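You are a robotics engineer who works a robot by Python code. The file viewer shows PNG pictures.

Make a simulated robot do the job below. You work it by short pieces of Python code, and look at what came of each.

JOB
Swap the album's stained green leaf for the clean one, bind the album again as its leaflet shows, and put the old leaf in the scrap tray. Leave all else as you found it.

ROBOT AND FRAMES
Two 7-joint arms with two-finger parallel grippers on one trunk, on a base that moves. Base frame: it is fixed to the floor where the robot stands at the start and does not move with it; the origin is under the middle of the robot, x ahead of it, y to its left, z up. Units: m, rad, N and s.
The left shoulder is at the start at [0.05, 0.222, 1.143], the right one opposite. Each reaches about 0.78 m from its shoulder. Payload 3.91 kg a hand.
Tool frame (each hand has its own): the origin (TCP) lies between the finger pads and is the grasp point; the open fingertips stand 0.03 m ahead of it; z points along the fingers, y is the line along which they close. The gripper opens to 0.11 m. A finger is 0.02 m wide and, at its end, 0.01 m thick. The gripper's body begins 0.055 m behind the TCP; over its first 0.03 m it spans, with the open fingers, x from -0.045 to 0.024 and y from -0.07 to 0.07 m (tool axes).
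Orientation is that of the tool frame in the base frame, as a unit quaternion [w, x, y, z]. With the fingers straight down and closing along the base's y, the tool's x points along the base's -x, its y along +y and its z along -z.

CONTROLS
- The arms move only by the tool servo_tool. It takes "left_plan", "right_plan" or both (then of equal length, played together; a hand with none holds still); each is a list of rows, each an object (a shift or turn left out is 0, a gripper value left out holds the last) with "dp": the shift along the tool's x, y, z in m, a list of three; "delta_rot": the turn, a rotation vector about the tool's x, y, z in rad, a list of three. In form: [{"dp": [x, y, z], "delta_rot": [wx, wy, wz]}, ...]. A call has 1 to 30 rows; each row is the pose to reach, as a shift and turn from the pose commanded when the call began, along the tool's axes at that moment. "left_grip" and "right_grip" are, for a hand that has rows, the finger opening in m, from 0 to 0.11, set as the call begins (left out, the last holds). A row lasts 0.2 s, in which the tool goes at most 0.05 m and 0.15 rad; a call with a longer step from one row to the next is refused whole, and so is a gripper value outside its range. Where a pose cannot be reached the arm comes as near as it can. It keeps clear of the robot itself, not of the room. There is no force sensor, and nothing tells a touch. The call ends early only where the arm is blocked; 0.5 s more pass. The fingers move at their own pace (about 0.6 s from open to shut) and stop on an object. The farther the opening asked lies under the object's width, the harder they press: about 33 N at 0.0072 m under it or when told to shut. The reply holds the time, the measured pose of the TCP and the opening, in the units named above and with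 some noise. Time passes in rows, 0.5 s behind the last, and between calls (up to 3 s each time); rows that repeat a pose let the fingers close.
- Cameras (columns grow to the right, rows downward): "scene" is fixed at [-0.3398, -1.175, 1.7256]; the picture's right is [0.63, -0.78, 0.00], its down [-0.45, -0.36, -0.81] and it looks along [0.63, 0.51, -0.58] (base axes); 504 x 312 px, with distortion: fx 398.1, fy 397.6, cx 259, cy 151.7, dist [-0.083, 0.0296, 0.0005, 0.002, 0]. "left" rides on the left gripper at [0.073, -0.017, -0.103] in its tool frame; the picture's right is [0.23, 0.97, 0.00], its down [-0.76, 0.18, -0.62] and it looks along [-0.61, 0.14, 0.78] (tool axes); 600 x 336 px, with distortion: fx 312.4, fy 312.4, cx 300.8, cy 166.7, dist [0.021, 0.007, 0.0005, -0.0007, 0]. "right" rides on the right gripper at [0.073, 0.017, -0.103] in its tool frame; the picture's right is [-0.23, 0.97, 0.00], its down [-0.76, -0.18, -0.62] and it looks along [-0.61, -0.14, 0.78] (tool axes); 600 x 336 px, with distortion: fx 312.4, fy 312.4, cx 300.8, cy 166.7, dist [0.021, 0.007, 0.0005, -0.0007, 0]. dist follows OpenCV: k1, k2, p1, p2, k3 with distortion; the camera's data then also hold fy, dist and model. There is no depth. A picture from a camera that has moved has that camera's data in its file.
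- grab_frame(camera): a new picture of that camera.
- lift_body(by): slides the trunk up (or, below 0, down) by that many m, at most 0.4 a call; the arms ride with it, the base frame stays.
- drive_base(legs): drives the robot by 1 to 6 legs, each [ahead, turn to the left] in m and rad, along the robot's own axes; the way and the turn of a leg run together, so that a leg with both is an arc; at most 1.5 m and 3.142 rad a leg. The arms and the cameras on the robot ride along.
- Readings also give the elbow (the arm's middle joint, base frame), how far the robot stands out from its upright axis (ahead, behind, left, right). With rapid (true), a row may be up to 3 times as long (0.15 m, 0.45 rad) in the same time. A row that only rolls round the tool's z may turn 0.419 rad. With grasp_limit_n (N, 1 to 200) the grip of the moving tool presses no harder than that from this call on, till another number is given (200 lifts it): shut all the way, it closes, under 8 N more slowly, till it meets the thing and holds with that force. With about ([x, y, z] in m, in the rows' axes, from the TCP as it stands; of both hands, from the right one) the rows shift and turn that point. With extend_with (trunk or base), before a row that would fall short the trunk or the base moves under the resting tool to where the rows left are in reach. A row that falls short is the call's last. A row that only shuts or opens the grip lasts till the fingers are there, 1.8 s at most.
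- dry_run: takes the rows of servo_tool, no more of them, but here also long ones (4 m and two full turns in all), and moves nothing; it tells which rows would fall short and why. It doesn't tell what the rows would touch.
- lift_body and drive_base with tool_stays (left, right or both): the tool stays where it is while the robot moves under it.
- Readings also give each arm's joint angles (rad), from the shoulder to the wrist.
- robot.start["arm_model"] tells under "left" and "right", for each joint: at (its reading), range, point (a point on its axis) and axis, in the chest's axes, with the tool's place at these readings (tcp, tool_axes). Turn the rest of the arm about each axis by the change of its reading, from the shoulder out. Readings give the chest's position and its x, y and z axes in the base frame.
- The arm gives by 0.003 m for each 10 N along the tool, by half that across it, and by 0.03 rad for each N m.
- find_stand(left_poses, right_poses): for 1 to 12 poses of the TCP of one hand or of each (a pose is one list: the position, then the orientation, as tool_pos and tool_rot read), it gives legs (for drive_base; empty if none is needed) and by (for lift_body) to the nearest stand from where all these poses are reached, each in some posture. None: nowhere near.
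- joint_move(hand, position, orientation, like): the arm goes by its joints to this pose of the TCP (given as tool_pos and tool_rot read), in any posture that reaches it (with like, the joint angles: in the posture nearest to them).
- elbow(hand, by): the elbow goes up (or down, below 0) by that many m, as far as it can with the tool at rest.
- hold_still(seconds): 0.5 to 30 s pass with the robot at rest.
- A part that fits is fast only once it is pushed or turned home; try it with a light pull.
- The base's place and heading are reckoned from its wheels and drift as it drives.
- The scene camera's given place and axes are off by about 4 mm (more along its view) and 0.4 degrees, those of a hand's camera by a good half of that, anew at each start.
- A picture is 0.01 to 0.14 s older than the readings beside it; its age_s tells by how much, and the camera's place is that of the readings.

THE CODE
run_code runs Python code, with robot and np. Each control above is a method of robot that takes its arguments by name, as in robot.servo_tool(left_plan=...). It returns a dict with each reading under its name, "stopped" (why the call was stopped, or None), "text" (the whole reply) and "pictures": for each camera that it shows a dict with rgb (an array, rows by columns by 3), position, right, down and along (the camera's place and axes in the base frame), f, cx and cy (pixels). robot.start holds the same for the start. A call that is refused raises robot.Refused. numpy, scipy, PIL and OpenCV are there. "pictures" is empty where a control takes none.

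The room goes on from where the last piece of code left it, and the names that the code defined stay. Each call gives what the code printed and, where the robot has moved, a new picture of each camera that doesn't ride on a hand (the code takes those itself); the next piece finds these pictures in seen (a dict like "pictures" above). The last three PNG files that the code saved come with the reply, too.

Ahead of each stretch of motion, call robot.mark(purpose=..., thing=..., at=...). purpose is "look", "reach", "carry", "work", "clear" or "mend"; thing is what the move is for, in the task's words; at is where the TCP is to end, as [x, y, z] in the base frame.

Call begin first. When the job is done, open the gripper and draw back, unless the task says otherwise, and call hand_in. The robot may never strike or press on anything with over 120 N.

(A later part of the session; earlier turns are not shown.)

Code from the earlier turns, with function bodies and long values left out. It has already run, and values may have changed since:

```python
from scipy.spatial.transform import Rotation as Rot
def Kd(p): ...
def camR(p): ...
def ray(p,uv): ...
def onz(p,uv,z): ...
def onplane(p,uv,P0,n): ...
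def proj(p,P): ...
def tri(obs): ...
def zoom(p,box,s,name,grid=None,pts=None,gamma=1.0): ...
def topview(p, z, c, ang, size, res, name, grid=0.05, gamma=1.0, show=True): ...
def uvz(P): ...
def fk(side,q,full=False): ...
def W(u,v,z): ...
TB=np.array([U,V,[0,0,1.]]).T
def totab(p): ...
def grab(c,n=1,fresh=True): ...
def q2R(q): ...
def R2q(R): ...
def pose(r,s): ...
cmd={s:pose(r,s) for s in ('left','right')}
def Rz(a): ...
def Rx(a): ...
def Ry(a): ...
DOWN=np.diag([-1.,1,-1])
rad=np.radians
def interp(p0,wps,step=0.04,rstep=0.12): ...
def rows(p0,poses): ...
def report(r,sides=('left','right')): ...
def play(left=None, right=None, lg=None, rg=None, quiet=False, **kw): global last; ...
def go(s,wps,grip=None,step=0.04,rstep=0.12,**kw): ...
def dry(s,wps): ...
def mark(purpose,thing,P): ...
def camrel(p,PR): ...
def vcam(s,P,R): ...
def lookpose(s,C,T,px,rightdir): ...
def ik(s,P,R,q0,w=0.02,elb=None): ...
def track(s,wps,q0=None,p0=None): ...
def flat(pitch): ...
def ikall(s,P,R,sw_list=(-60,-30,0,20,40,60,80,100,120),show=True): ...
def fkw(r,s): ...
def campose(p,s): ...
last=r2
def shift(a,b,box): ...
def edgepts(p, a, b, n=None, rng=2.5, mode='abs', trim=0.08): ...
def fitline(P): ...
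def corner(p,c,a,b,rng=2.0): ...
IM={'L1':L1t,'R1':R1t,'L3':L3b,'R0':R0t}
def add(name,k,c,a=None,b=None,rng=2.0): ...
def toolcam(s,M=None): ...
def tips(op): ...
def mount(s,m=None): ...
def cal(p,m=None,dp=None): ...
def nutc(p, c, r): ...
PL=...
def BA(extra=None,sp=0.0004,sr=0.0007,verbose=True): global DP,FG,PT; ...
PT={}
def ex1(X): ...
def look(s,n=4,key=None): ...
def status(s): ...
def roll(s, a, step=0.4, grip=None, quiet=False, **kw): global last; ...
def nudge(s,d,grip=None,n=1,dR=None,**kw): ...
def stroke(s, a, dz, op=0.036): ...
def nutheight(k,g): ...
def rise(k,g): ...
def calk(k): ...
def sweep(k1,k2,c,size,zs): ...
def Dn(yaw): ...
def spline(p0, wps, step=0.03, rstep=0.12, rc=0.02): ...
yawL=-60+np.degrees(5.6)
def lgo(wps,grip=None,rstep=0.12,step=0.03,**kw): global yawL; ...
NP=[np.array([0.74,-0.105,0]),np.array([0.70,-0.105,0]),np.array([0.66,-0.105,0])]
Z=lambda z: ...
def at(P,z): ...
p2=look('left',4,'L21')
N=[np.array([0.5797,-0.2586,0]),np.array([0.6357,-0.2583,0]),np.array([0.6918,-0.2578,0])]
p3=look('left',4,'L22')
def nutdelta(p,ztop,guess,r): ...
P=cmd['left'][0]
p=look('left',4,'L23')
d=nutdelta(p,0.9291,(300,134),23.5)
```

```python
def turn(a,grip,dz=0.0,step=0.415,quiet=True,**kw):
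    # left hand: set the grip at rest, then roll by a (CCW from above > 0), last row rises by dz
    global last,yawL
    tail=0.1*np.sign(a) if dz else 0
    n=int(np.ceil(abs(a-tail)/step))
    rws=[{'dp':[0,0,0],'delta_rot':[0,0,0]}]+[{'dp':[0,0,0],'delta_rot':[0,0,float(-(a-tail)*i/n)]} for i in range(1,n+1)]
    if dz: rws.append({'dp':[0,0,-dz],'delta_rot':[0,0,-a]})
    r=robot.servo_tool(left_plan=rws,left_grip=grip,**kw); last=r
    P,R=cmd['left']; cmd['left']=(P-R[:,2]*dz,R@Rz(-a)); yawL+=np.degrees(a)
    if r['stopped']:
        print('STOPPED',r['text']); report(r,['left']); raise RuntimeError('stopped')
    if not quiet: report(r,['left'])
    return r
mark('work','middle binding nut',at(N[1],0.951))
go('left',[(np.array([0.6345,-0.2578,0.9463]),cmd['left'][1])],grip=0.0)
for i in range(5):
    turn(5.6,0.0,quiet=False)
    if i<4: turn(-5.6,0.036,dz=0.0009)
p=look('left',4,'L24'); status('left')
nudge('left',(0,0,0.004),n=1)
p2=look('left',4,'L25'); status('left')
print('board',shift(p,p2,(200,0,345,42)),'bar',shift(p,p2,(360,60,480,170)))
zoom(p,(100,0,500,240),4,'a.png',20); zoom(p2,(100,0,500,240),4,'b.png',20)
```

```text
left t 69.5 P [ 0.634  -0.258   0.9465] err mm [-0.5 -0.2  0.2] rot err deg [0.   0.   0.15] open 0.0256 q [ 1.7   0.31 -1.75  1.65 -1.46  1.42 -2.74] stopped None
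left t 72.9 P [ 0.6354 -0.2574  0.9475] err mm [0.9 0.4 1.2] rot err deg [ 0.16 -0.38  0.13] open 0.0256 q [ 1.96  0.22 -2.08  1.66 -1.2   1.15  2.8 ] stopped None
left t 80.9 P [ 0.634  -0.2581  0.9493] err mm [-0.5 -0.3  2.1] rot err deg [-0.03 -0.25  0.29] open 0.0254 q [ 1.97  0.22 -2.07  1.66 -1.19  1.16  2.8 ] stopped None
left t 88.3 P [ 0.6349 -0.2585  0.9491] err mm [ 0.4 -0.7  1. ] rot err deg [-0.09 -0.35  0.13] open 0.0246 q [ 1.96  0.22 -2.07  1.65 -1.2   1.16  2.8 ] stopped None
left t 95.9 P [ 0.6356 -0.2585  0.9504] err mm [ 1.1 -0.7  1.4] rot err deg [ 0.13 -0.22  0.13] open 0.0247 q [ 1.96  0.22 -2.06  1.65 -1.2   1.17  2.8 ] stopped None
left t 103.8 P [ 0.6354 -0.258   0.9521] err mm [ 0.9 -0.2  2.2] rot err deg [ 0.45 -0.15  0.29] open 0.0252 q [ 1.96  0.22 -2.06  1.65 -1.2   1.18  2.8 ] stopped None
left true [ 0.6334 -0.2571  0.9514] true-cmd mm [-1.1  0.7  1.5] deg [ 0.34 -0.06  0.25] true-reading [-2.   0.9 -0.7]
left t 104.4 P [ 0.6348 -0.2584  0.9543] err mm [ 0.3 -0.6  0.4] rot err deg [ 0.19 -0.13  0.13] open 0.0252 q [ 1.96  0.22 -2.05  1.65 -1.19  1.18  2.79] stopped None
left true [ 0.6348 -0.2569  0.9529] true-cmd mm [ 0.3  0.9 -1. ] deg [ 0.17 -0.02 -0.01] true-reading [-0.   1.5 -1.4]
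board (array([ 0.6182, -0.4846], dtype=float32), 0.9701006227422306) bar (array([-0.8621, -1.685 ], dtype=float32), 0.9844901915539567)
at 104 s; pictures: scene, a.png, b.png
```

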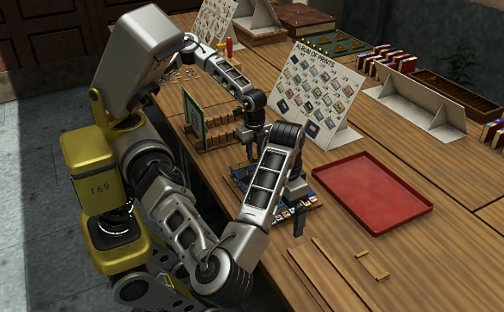

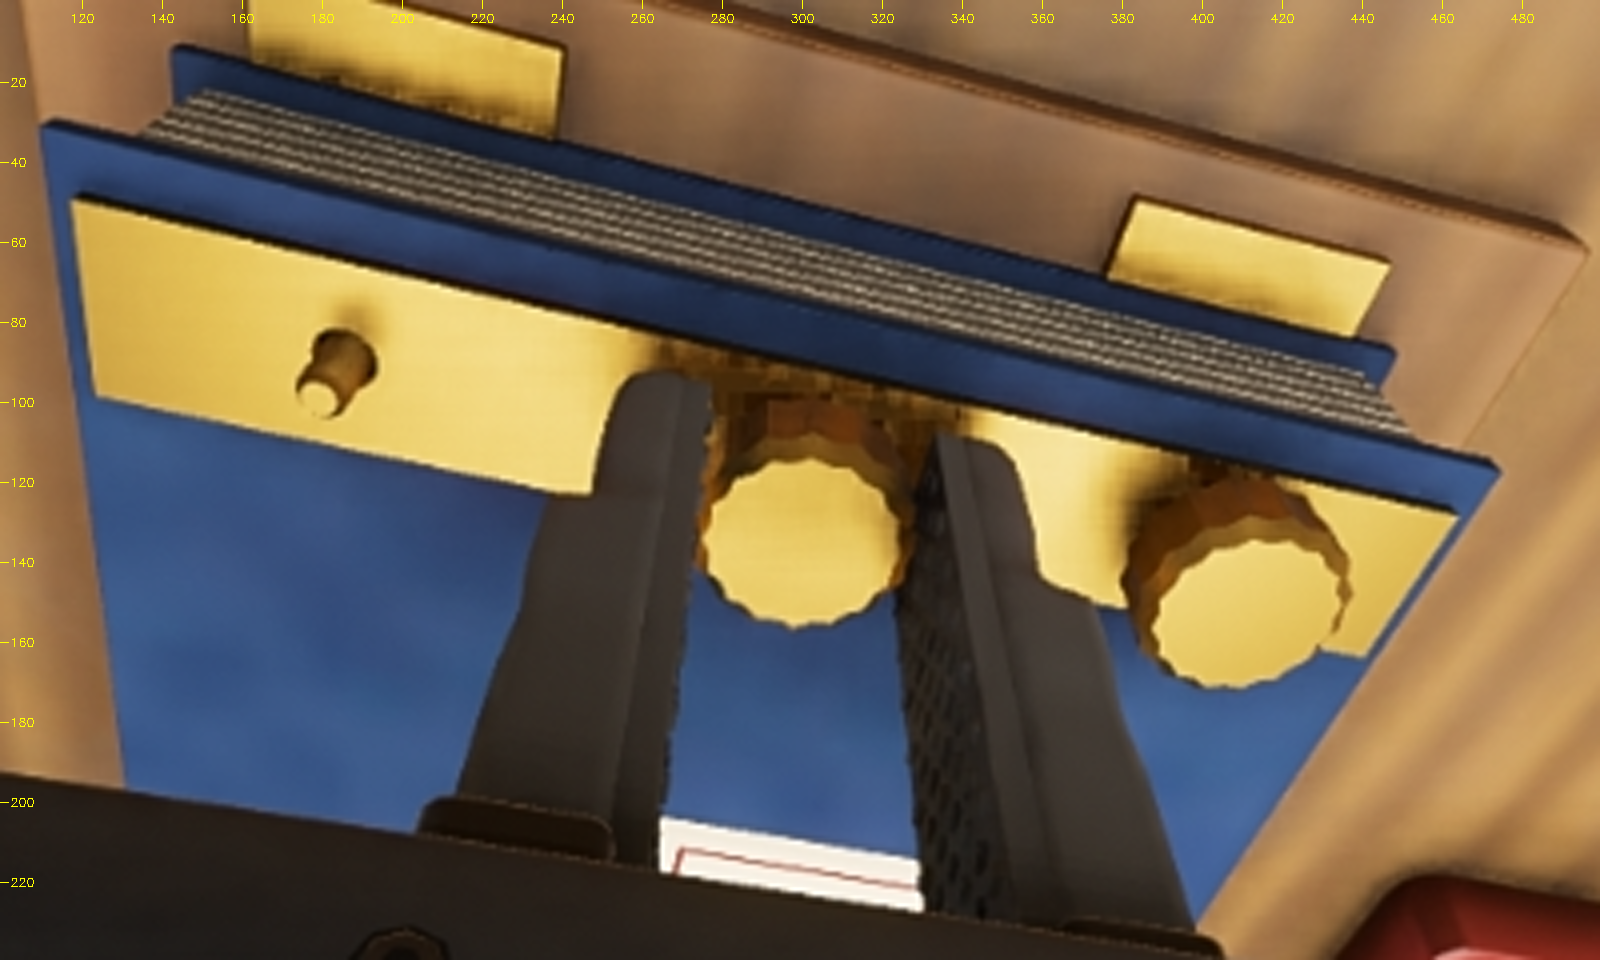

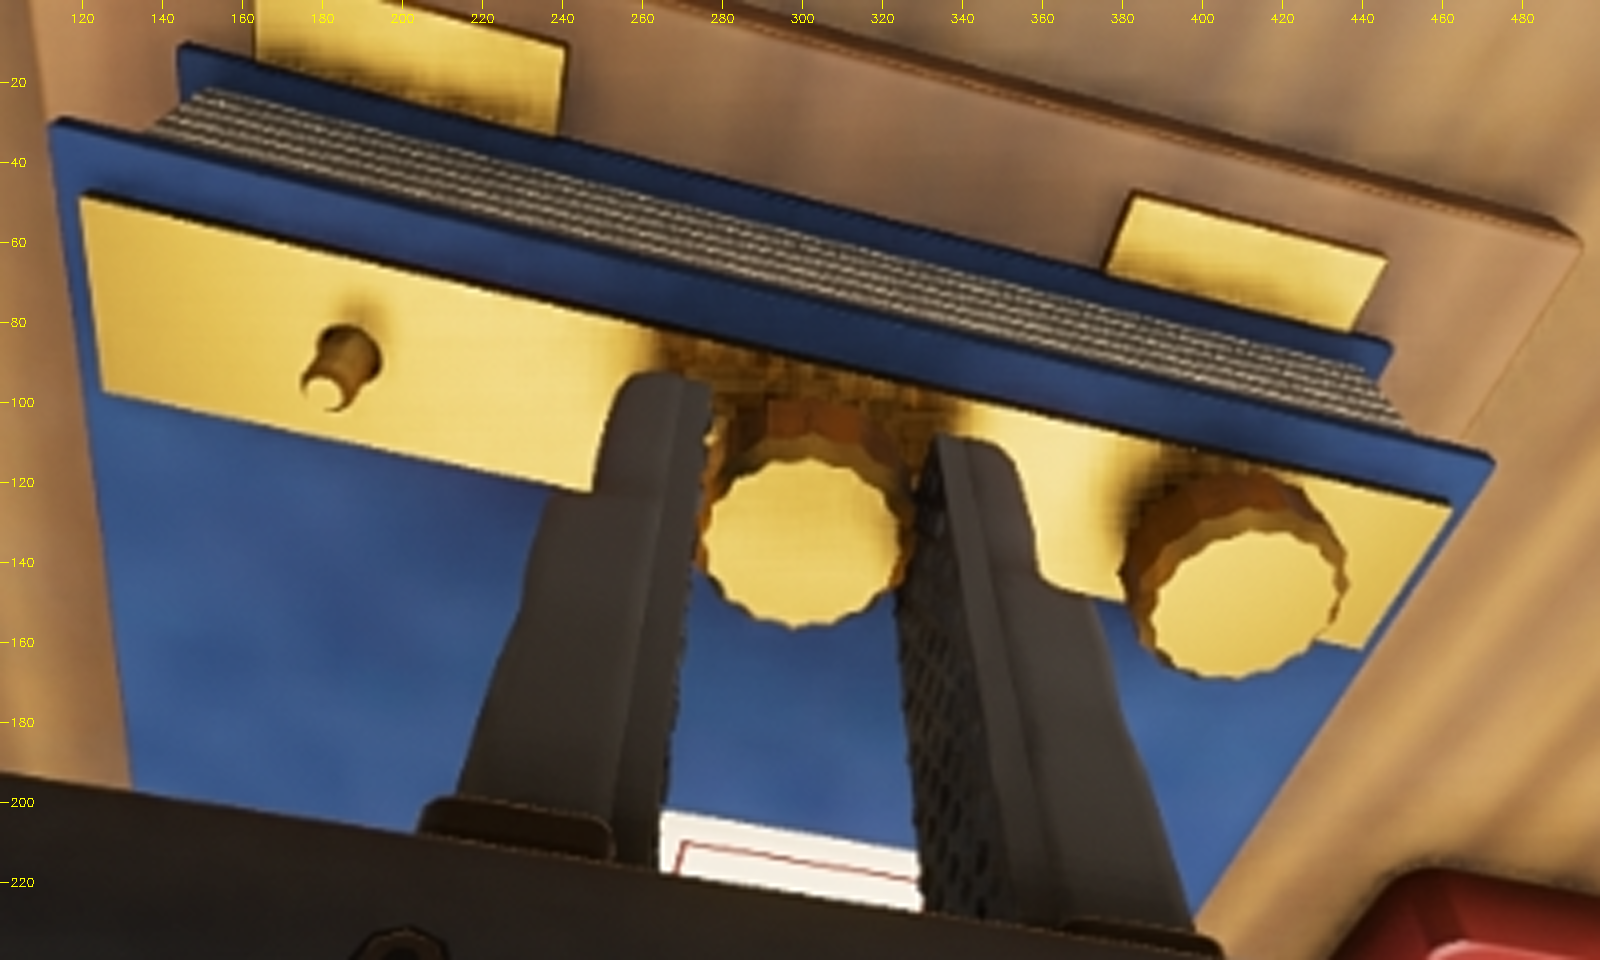

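```python
P=cmd['left'][0]
mark('carry','middle binding nut',at(NP[1],0.892))
lgo([(at(P,0.972),yawL,0.012),(at((0.685,-0.15),0.972),205),(at(NP[1],0.925),180),(at(NP[1],0.8975),180,0.015),(at(NP[1],0.8913),180,0.005)])
p=look('left',4,'L26'); status('left')
mark('clear','middle binding nut',at(NP[1],0.93))
play(left=[cmd['left']],lg=0.038,quiet=True)
p2=look('left',4,'L27')
mark('reach','far binding nut',at(N[2],0.9465))
lgo([(at(NP[1],0.94),180,0.025),(at((0.695,-0.16),0.98),100),(at(N[2],0.98),-42),(at(N[2],0.968),-42,0.02)],rstep=0.36)
p3=look('left',4,'L28'); status('left')
zoom(p2,(100,0,500,240),3,'b.png',20);zoom(p3,(100,0,500,240),4,'c.png',20,pts=proj(cal(p3),[at(N[1],0.9128),at(N[2],0.9291)]))
```

```text
left t 108.6 P [ 0.6983 -0.1044  0.8941] err mm [-1.7  0.6  2.8] rot err deg [0.07 0.25 0.16] open 0.0252 q [ 1.73  0.57 -2.01  1.5  -1.4   1.24  0.83] stopped None
elbow [0.502  0.0832 1.1772]
left true [ 0.6986 -0.1046  0.8922] true-cmd mm [-1.4  0.4  0.9] deg [-0.06  0.18  0.25] true-reading [ 0.3 -0.1 -1.9]
left t 112.6 P [ 0.6937 -0.2575  0.9696] err mm [1.9 0.3 1.6] rot err deg [ 0.    0.   -0.09] open 0.0379 q [ 1.69  0.23 -1.69  1.36 -1.44  1.51 -2.8 ] stopped None
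elbow [ 0.539  -0.0137  1.1762]
left true [ 0.6929 -0.2571  0.968 ] true-cmd mm [ 1.1  0.7 -0. ] deg [0.02 0.09 0.07] true-reading [-0.7  0.5 -1.6]
at 113 s; pictures: scene, b.png, c.png
```

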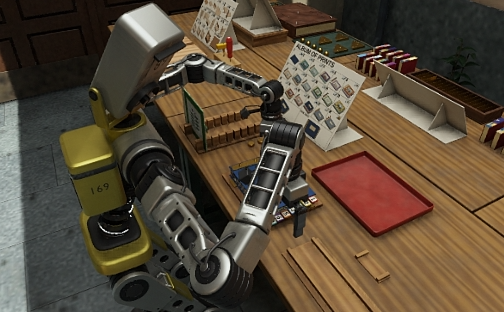

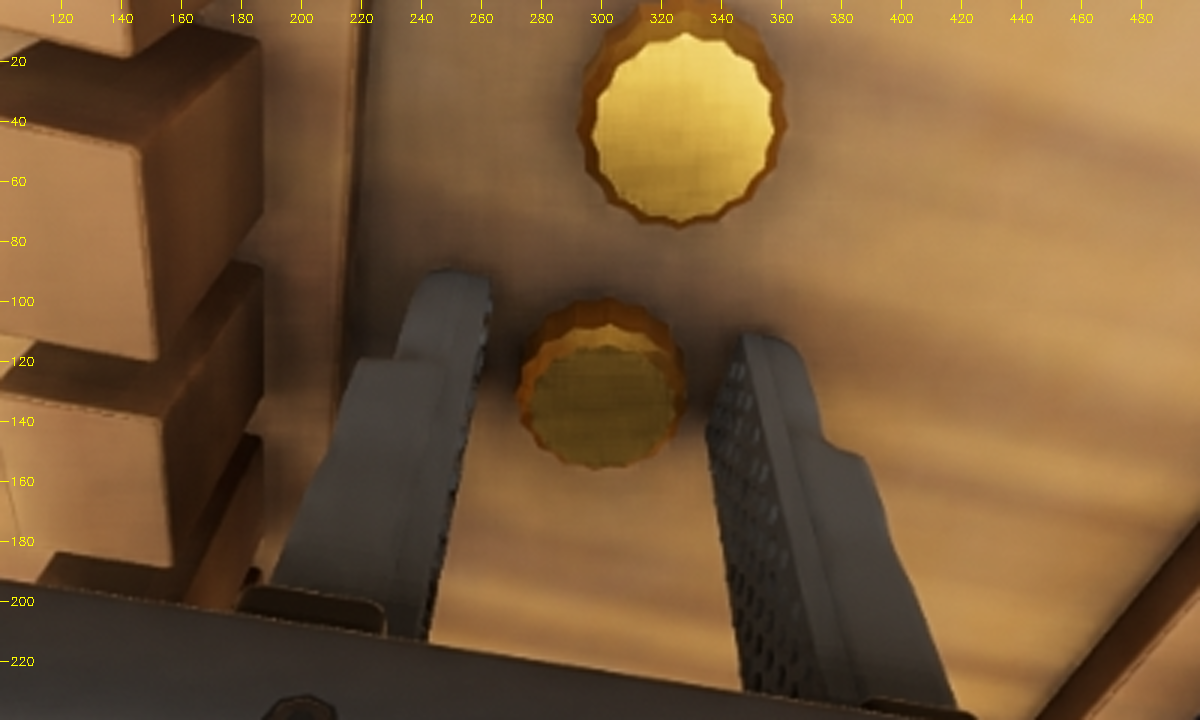

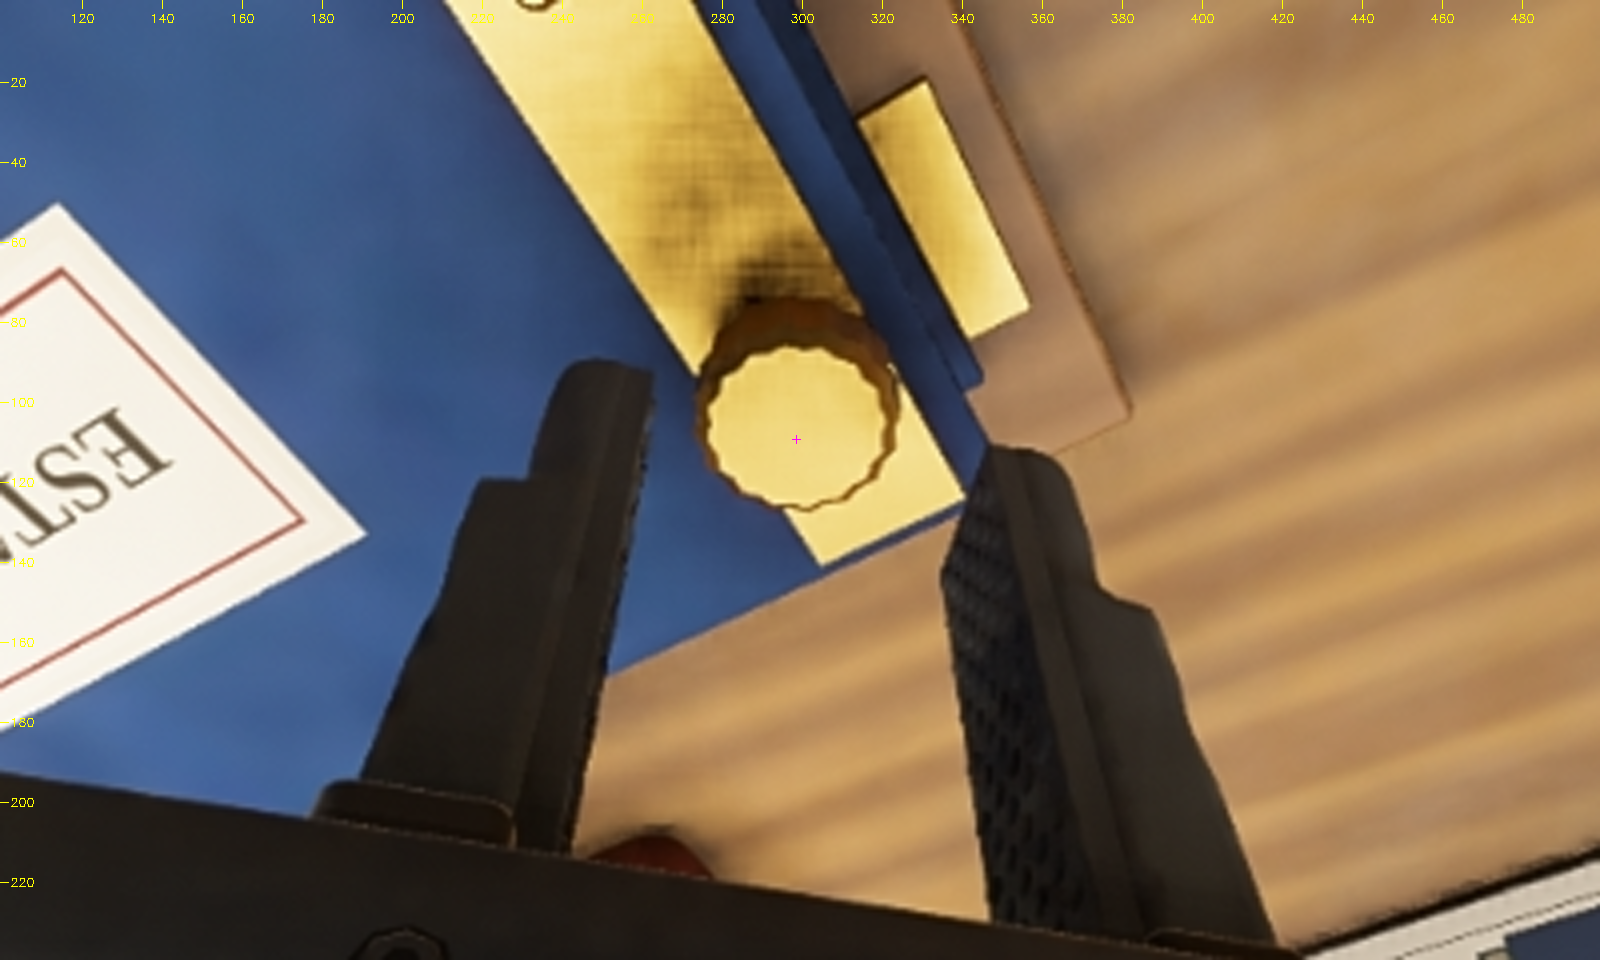

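```python
d=nutdelta(p3,0.9291,(298.5,106.5),21.5)
X=cal(p3)['tcp']+d
go('left',[(np.array([X[0]-0.0003,X[1]-0.0005,0.9458]),cmd['left'][1])],step=0.012)
p=look('left',4,'L29'); status('left')
d=nutdelta(p,0.9291,(300,134),23.5)
assert np.abs(d[:2]).max()<0.002
mark('work','far binding nut',at(N[2],0.951))
for i in range(5):
    turn(5.6,0.0,quiet=False)
    if i<4: turn(-5.6,0.036,dz=0.0009)
p=look('left',4,'L30'); status('left')
nudge('left',(0,0,0.005),n=1)
p2=look('left',4,'L31'); status('left')
zoom(p,(0,0,500,240),3.5,'a.png',20); zoom(p2,(0,0,500,240),3.5,'b.png',20)
print('board',shift(p,p2,(250,0,400,60)),'bar',shift(p,p2,(120,40,230,120)))
```

```text
nut px [298.6 106.2] [39.4 44. ] X [ 0.6902 -0.257   0.9291] delta mm [ -2.8   0.1 -38.9]
left t 113.4 P [ 0.6903 -0.2582  0.9462] err mm [ 0.4 -0.8  0.4] rot err deg [0.   0.   0.07] open 0.0379 q [ 1.66  0.23 -1.72  1.37 -1.46  1.46 -2.79] stopped None
left true [ 0.6902 -0.2575  0.9452] true-cmd mm [ 0.3 -0.1 -0.6] deg [0.17 0.05 0.17] true-reading [-0.1  0.7 -1. ]
nut px [300.7 134.4] [41.3 48.8] X [ 0.6898 -0.2575  0.9291] delta mm [ -0.4   0.1 -16.1]
left t 117.1 P [ 0.6906 -0.2582  0.9466] err mm [ 0.7 -0.7  0.8] rot err deg [-0.27 -0.24  0.08] open 0.0246 q [ 1.88  0.16 -2.05  1.38 -1.17  1.23  2.75] stopped None
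left t 124.6 P [ 0.6908 -0.2576  0.9483] err mm [ 0.9 -0.1  1.6] rot err deg [ 0.09 -0.31  0.34] open 0.0249 q [ 1.89  0.16 -2.06  1.38 -1.16  1.23  2.75] stopped None
left t 132.1 P [ 0.6909 -0.2566  0.9496] err mm [1.  0.8 2. ] rot err deg [ 0.14 -0.21  0.17] open 0.025 q [ 1.88  0.17 -2.04  1.38 -1.18  1.25  2.76] stopped None
left t 139.6 P [ 0.6921 -0.2576  0.9498] err mm [ 2.2 -0.1  1.3] rot err deg [-0.22 -0.4   0.5 ] open 0.0251 q [ 1.87  0.18 -2.02  1.38 -1.19  1.25  2.77] stopped None
left t 147.1 P [ 0.6894 -0.2564  0.9505] err mm [-0.5  1.   1.1] rot err deg [-0.07 -0.36  0.08] open 0.0249 q [ 1.88  0.17 -2.02  1.39 -1.19  1.25  2.76] stopped None
left true [ 0.6889 -0.2558  0.9503] true-cmd mm [-1.   1.7  0.9] deg [ 0.01 -0.27  0.11] true-reading [-0.5  0.6 -0.2]
left t 147.6 P [ 0.6896 -0.2573  0.9548] err mm [-0.3  0.1  0.4] rot err deg [ 0.14 -0.21  0.25] open 0.0249 q [ 1.88  0.18 -2.02  1.39 -1.18  1.26  2.77] stopped None
left true [ 0.6893 -0.2564  0.9551] true-cmd mm [-0.5  1.1  0.7] deg [ 0.11 -0.23  0.33] true-reading [-0.2  1.   0.3]
board (array([ 0.709, -1.439], dtype=float32), 0.9412299367241409) bar (array([ 3.6604, -2.2868], dtype=float32), 0.9910141195041808)
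at 148 s; pictures: scene, a.png, b.png
```

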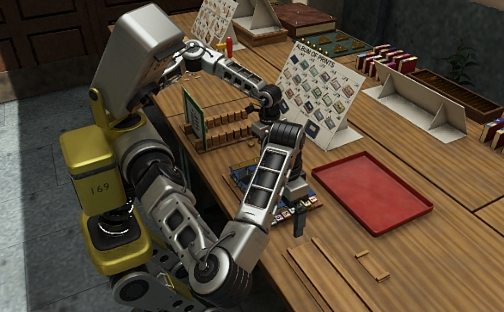

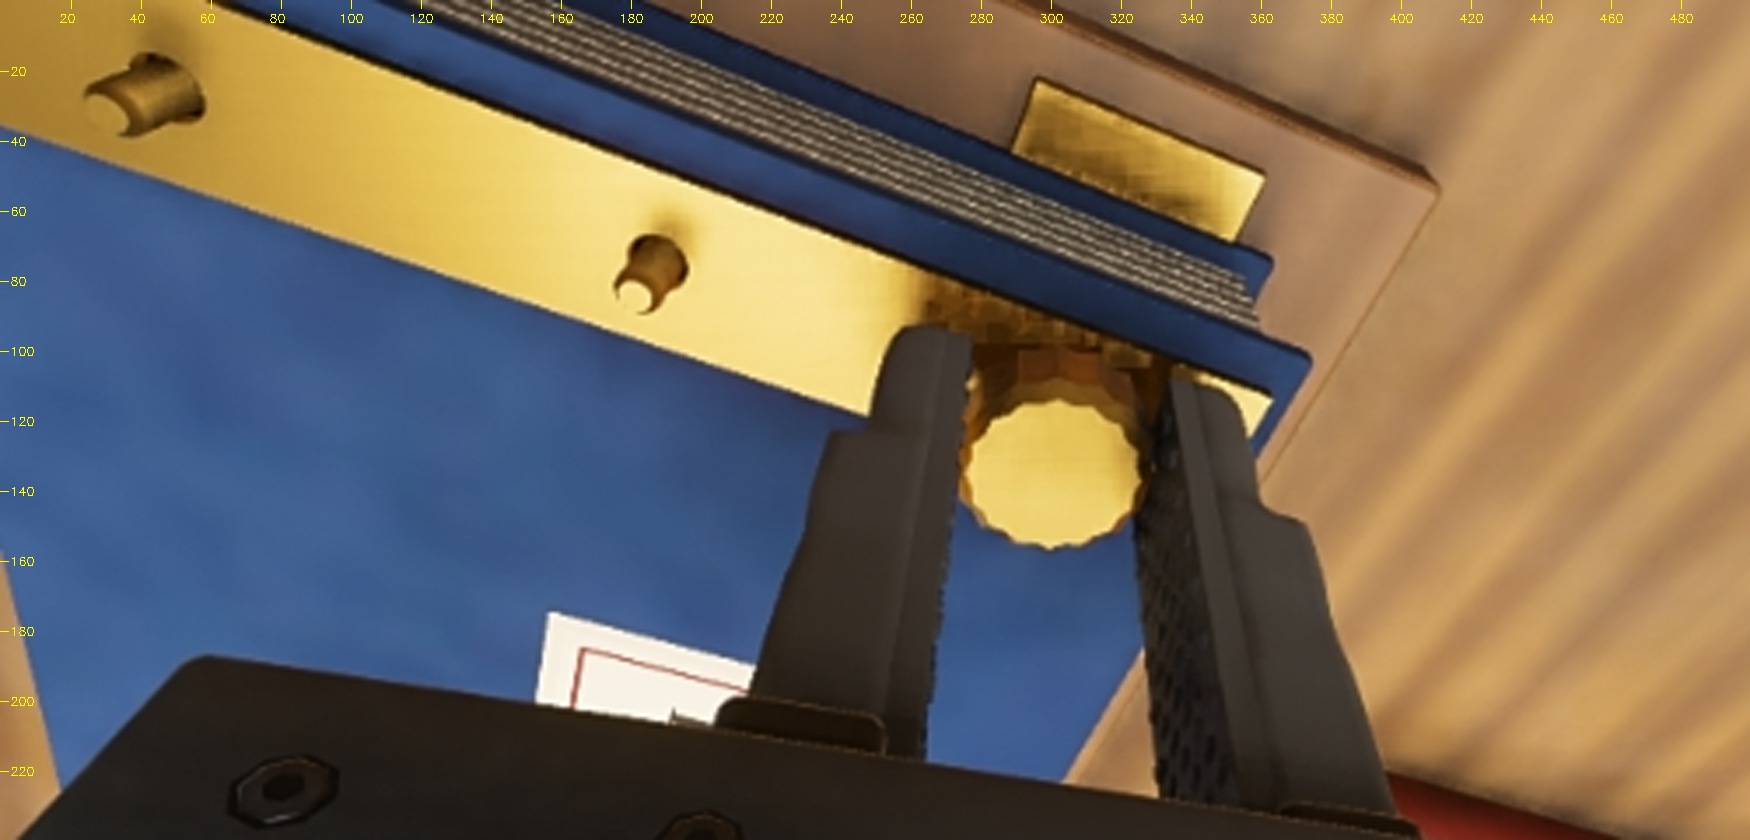

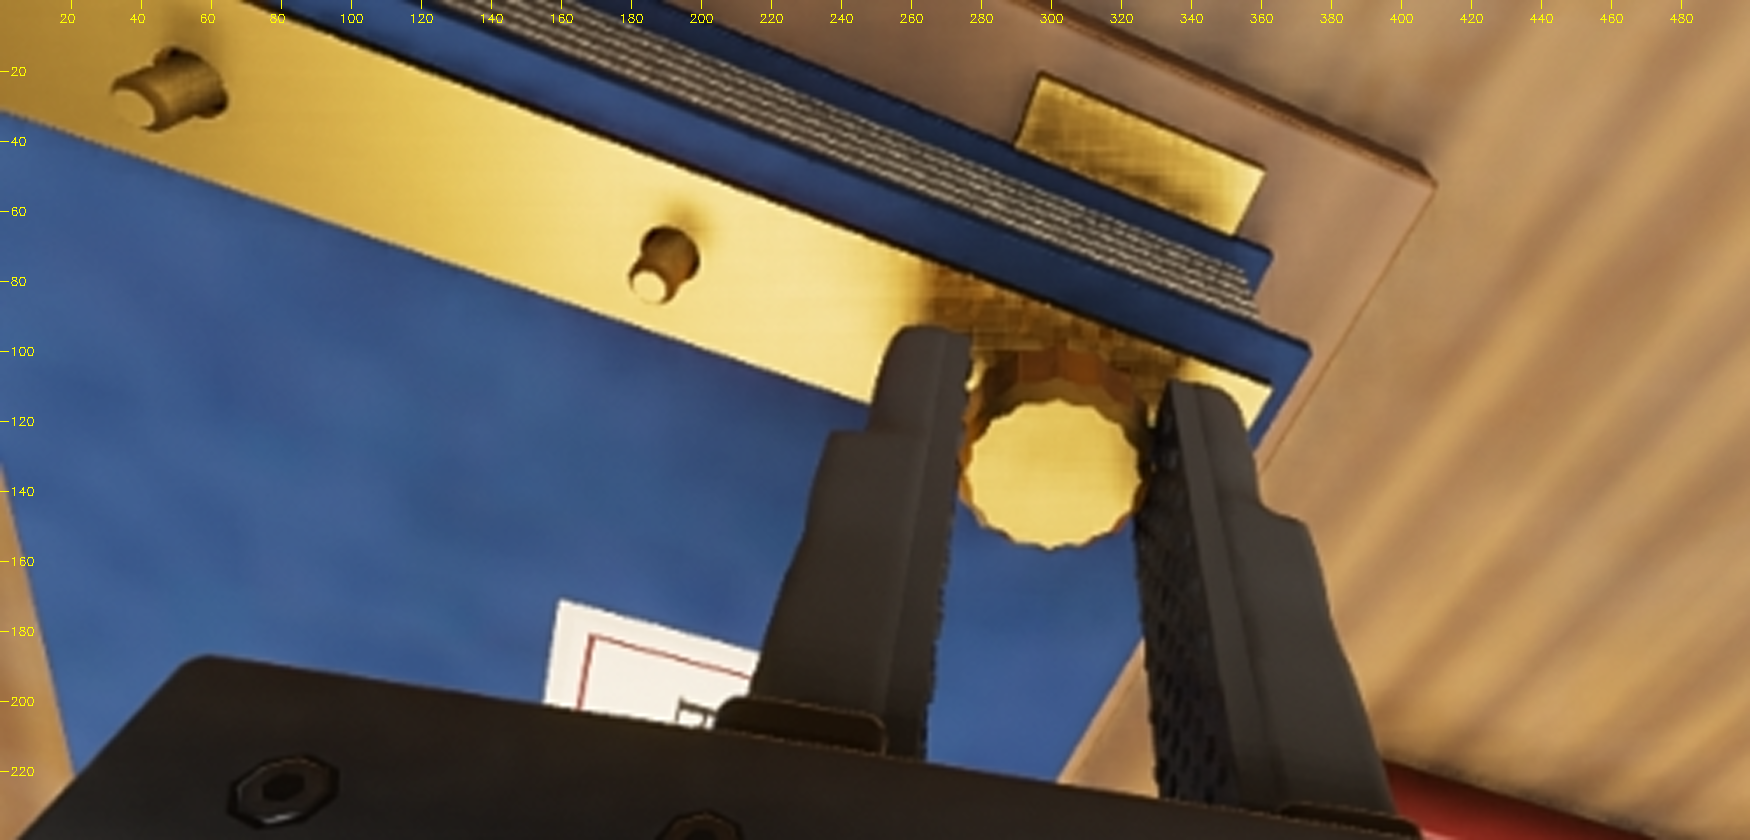

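```python
P=cmd['left'][0]
mark('carry','far binding nut',at(NP[2],0.892))
lgo([(at(P,0.972),yawL,0.012),(at((0.67,-0.16),0.972),205),(at(NP[2],0.925),180),(at(NP[2],0.8975),180,0.015),(at(NP[2],0.8908),180,0.005)])
p=look('left',4,'L32'); status('left')
mark('clear','far binding nut',at(NP[2],0.93))
play(left=[cmd['left']],lg=0.036,quiet=True)
p2=look('left',4,'L33')
GS=np.array([0.648,-0.2580,0])
mark('reach','brass bar',at(GS,0.9402))
lgo([(at(NP[2],0.94),180,0.025),(at((0.655,-0.17),0.972),180),(at(GS,0.972),180.4),(at(GS,0.955),180.4,0.015)])
p3=look('left',6,'L34'); status('left')
zoom(p2,(0,0,600,240),3,'b.png',20);zoom(p3,(0,0,600,240),3,'c.png',20,pts=proj(cal(p3),[PT[n] for n in PL['stop']]))
```

```text
left t 152.2 P [ 0.6592 -0.1047  0.8918] err mm [-0.8  0.3  1. ] rot err deg [-0.09 -0.14  0.16] open 0.0249 q [ 1.76  0.66 -2.03  1.71 -1.46  1.22  0.95] stopped None
elbow [0.4842 0.1056 1.1805]
left true [ 0.6592 -0.1032  0.8901] true-cmd mm [-0.8  1.8 -0.7] deg [-0.04 -0.03  0.26] true-reading [-0.   1.5 -1.7]
left t 155.0 P [ 0.6489 -0.258   0.9556] err mm [0.9 0.  0.6] rot err deg [-0.09 -0.14 -0.24] open 0.0362 q [ 1.83  0.26 -1.89  1.59 -1.32  1.32  1.21] stopped None
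elbow [ 0.5269 -0.005   1.2099]
left true [ 0.6483 -0.2561  0.9557] true-cmd mm [0.3 1.9 0.7] deg [-0.04 -0.11 -0.2 ] true-reading [-0.5  1.9  0.1]
at 155 s; pictures: scene, b.png, c.png
```

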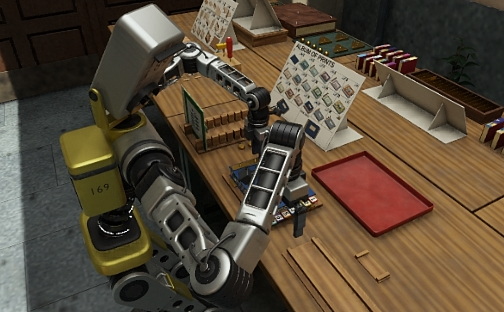

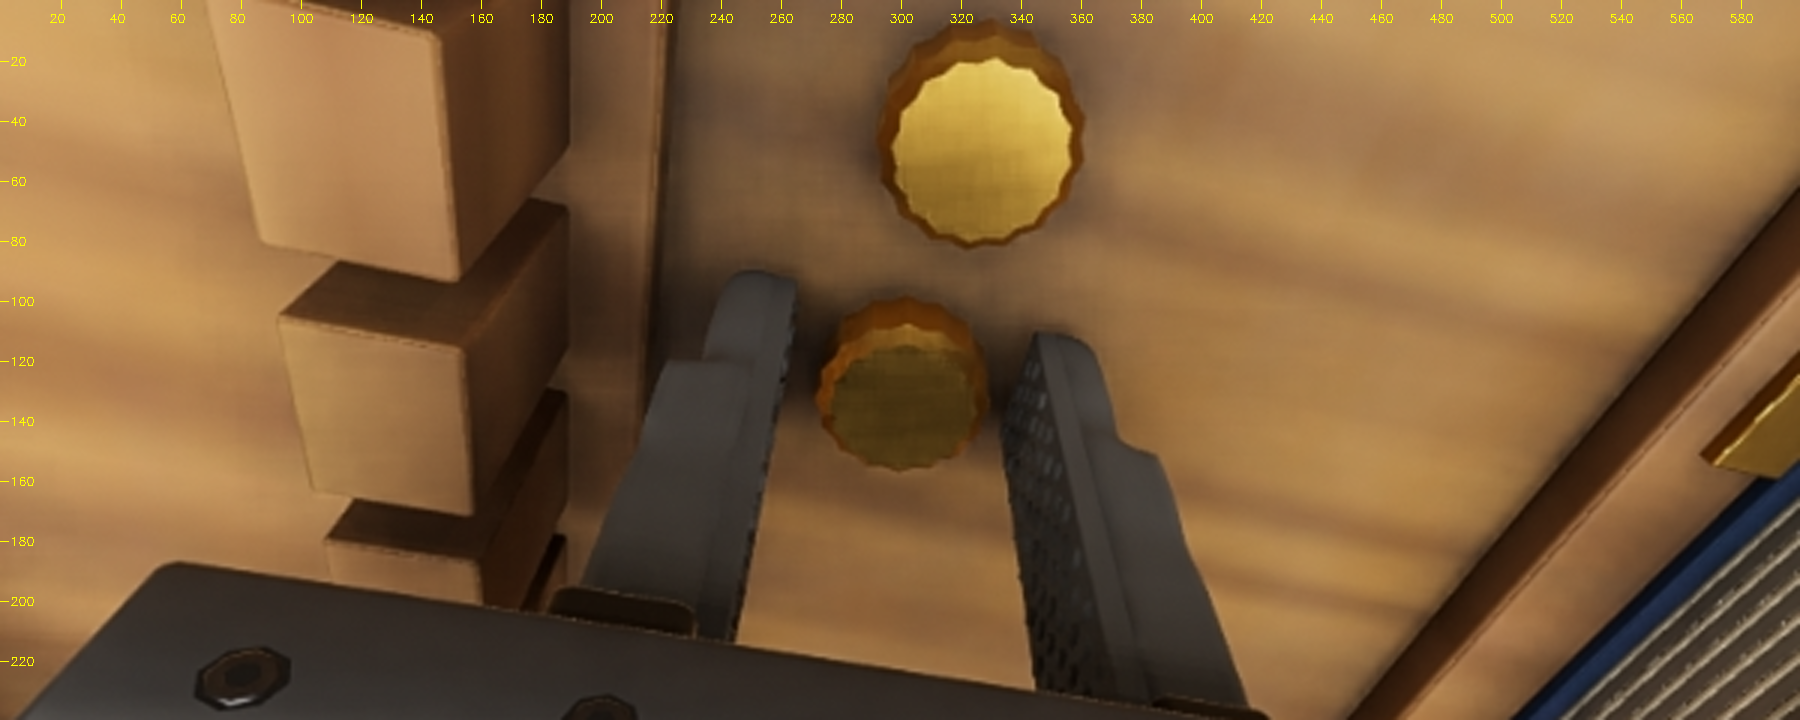

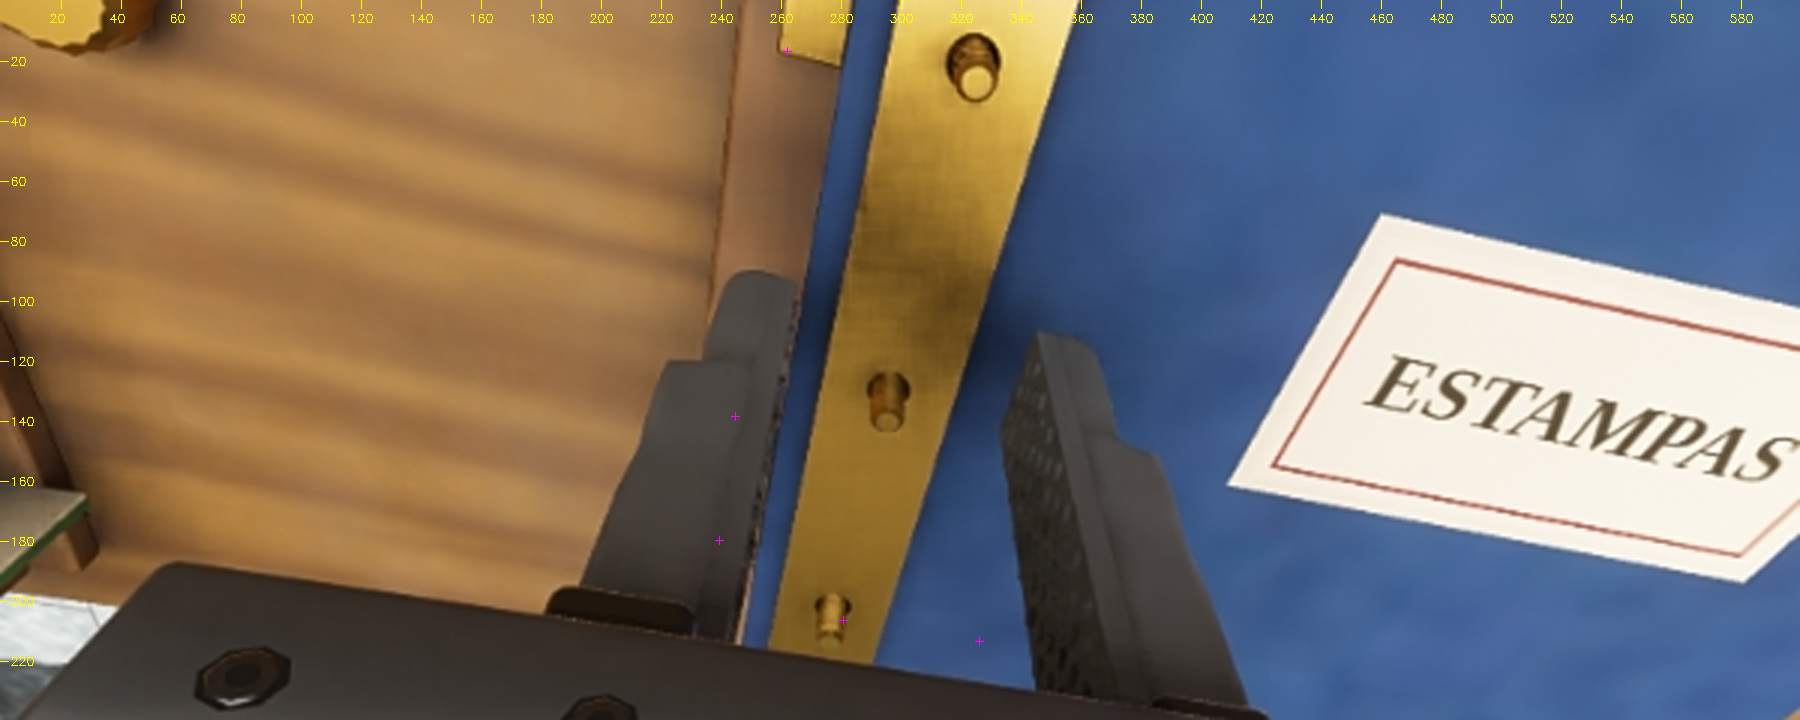

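```python
p=IM['L34']; c=cal(p)
zoom(p,(295,0,355,45),16,'a.png',5); zoom(p,(265,112,325,157),16,'b.png',5); zoom(p,(250,185,310,225),16,'c.png',5)
e1=edgepts(p,(298,3),(256,214),rng=2.5); e2=edgepts(p,(358.3,3),(291,217),rng=2.5)
for e in (e1,e2):
    X=np.array([onz(c,q,0.9128) for q in e]); k=np.polyfit(X[:,0]-c['tcp'][0],X[:,1]-c['tcp'][1],1); print(np.degrees(k[0]),k[1]*1000)
print(c['tcp'])
for uv in ((460,70.5),(408.5,160.8),(581.7,193)): print(onz(c,uv,0.9102))
```

```text
0.3100075687274085 11.689105780778647
0.2772902655834046 -12.521874054393617
[ 0.6483 -0.2561  0.9557]
[ 0.6836 -0.327   0.9102]
[ 0.627  -0.3271  0.9102]
[ 0.6281 -0.445   0.9102]
at 155 s; pictures: a.png, b.png, c.png
```

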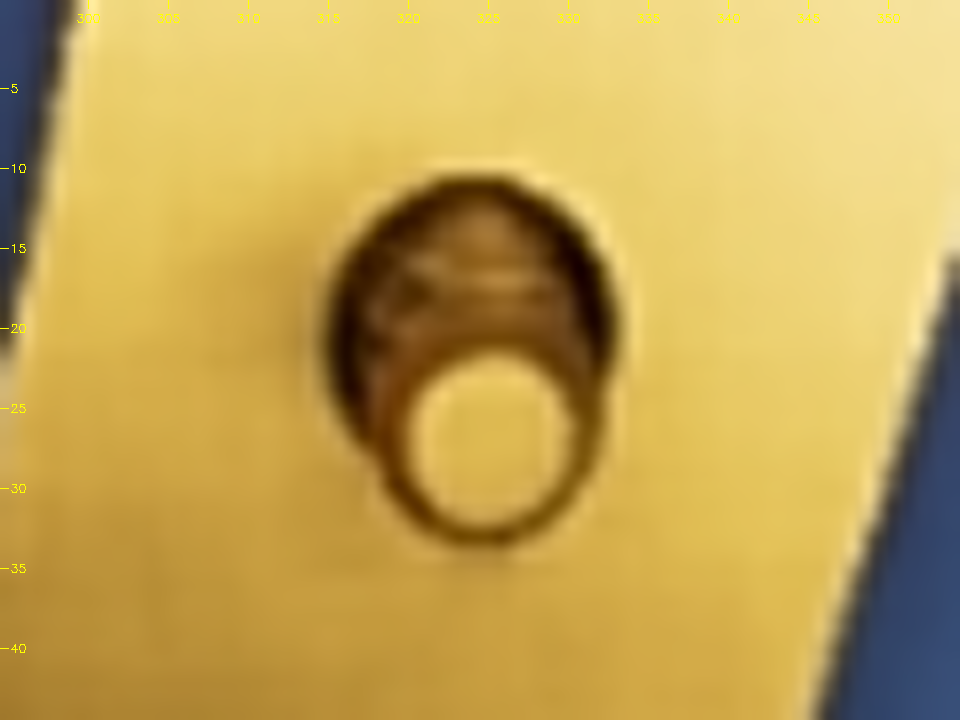

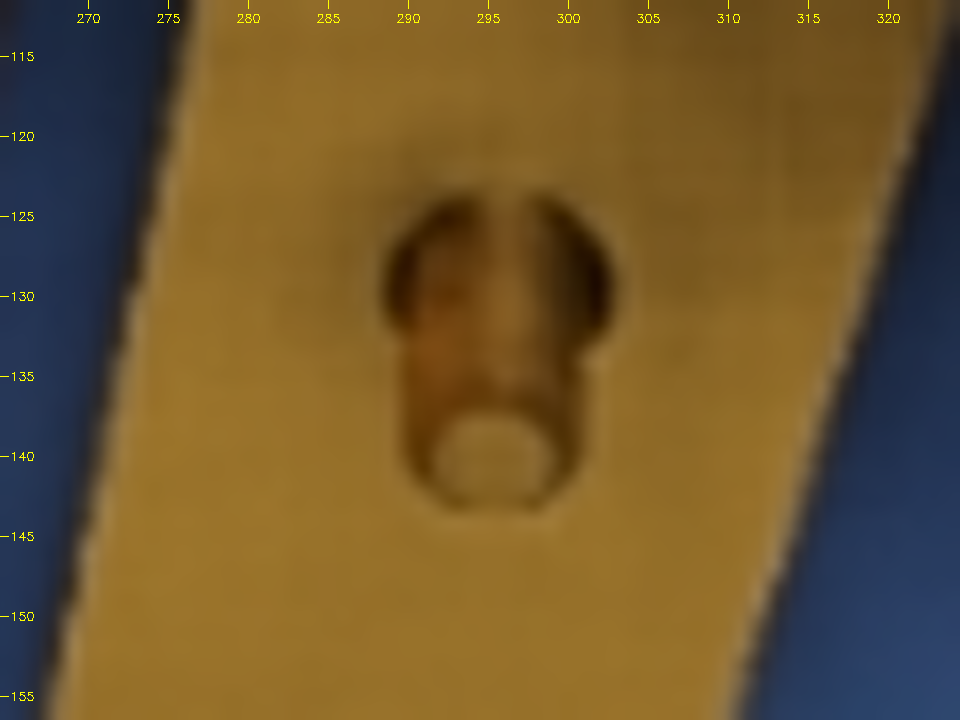

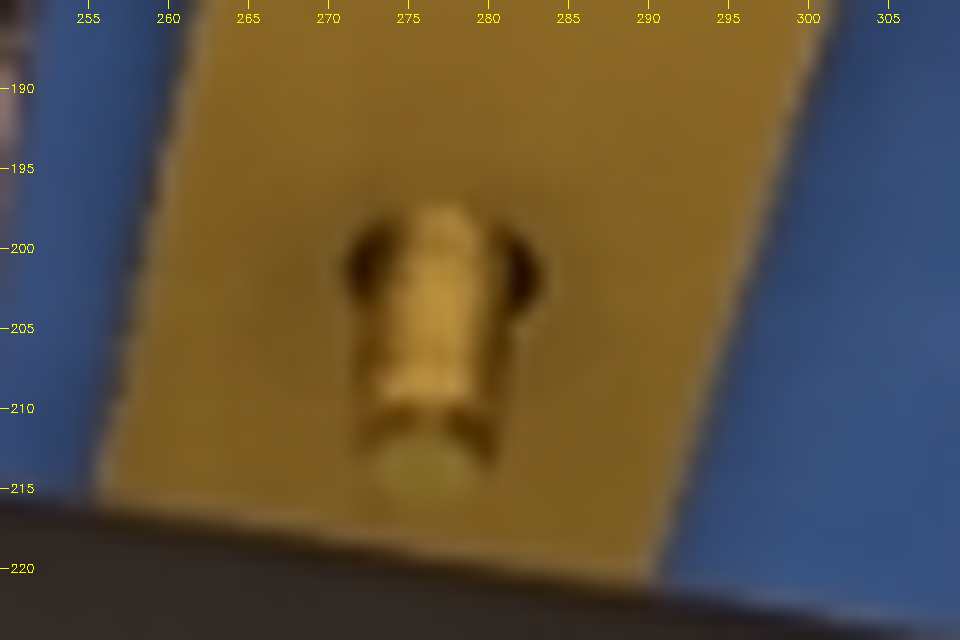

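```python
H=[onz(c,q,0.9128) for q in ((324,20.2),(295.6,129.8),(277.1,201.7))]; print(H)
print([onplane(c,q,h,[1,0,0]) for q,h in zip(((324.9,27),(295.3,140.3),(276.1,213.7)),H)])
P=cmd['left'][0]
go('left',[(np.array([P[0],P[1]-0.0003,0.9392]),Dn(180.5))],step=0.006,grip=0.031); yawL=180.5
p=look('left',4,'L35'); status('left')
play(left=[cmd['left']],lg=0.0)
p2=look('left',4,'L36'); status('left')
zoom(p,(150,0,600,240),3.5,'a.png',20);zoom(p2,(150,0,600,240),3.5,'b.png',20)
```

```text
[array([ 0.691 , -0.2563,  0.9128]), array([ 0.6342, -0.2564,  0.9128]), array([ 0.5779, -0.2568,  0.9128])]
[array([ 0.691 , -0.256 ,  0.9237]), array([ 0.6342, -0.2564,  0.9231]), array([ 0.5779, -0.2568,  0.9234])]
left t 155.9 P [ 0.6489 -0.2574  0.9411] err mm [0.9 0.9 1.9] rot err deg [0.11 0.02 0.13] open 0.0311 q [ 1.8   0.26 -1.9   1.59 -1.34  1.3   1.23] stopped None
left true [ 0.6478 -0.2554  0.9401] true-cmd mm [-0.2  2.9  0.9] deg [-0.08 -0.17  0.28] true-reading [-1.1  2.  -1. ]
left t 156.4 P [ 0.649  -0.2577  0.9413] err mm [1.  0.6 2.1] rot err deg [ 0.02 -0.11  0.01] open 0.0233 q [ 1.8   0.26 -1.9   1.59 -1.34  1.3   1.23] stopped None
left true [ 0.6479 -0.2556  0.9404] true-cmd mm [-0.1  2.7  1.2] deg [-0.07 -0.22  0.24] true-reading [-1.1  2.1 -0.9]
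at 156 s; pictures: scene, a.png, b.png
```

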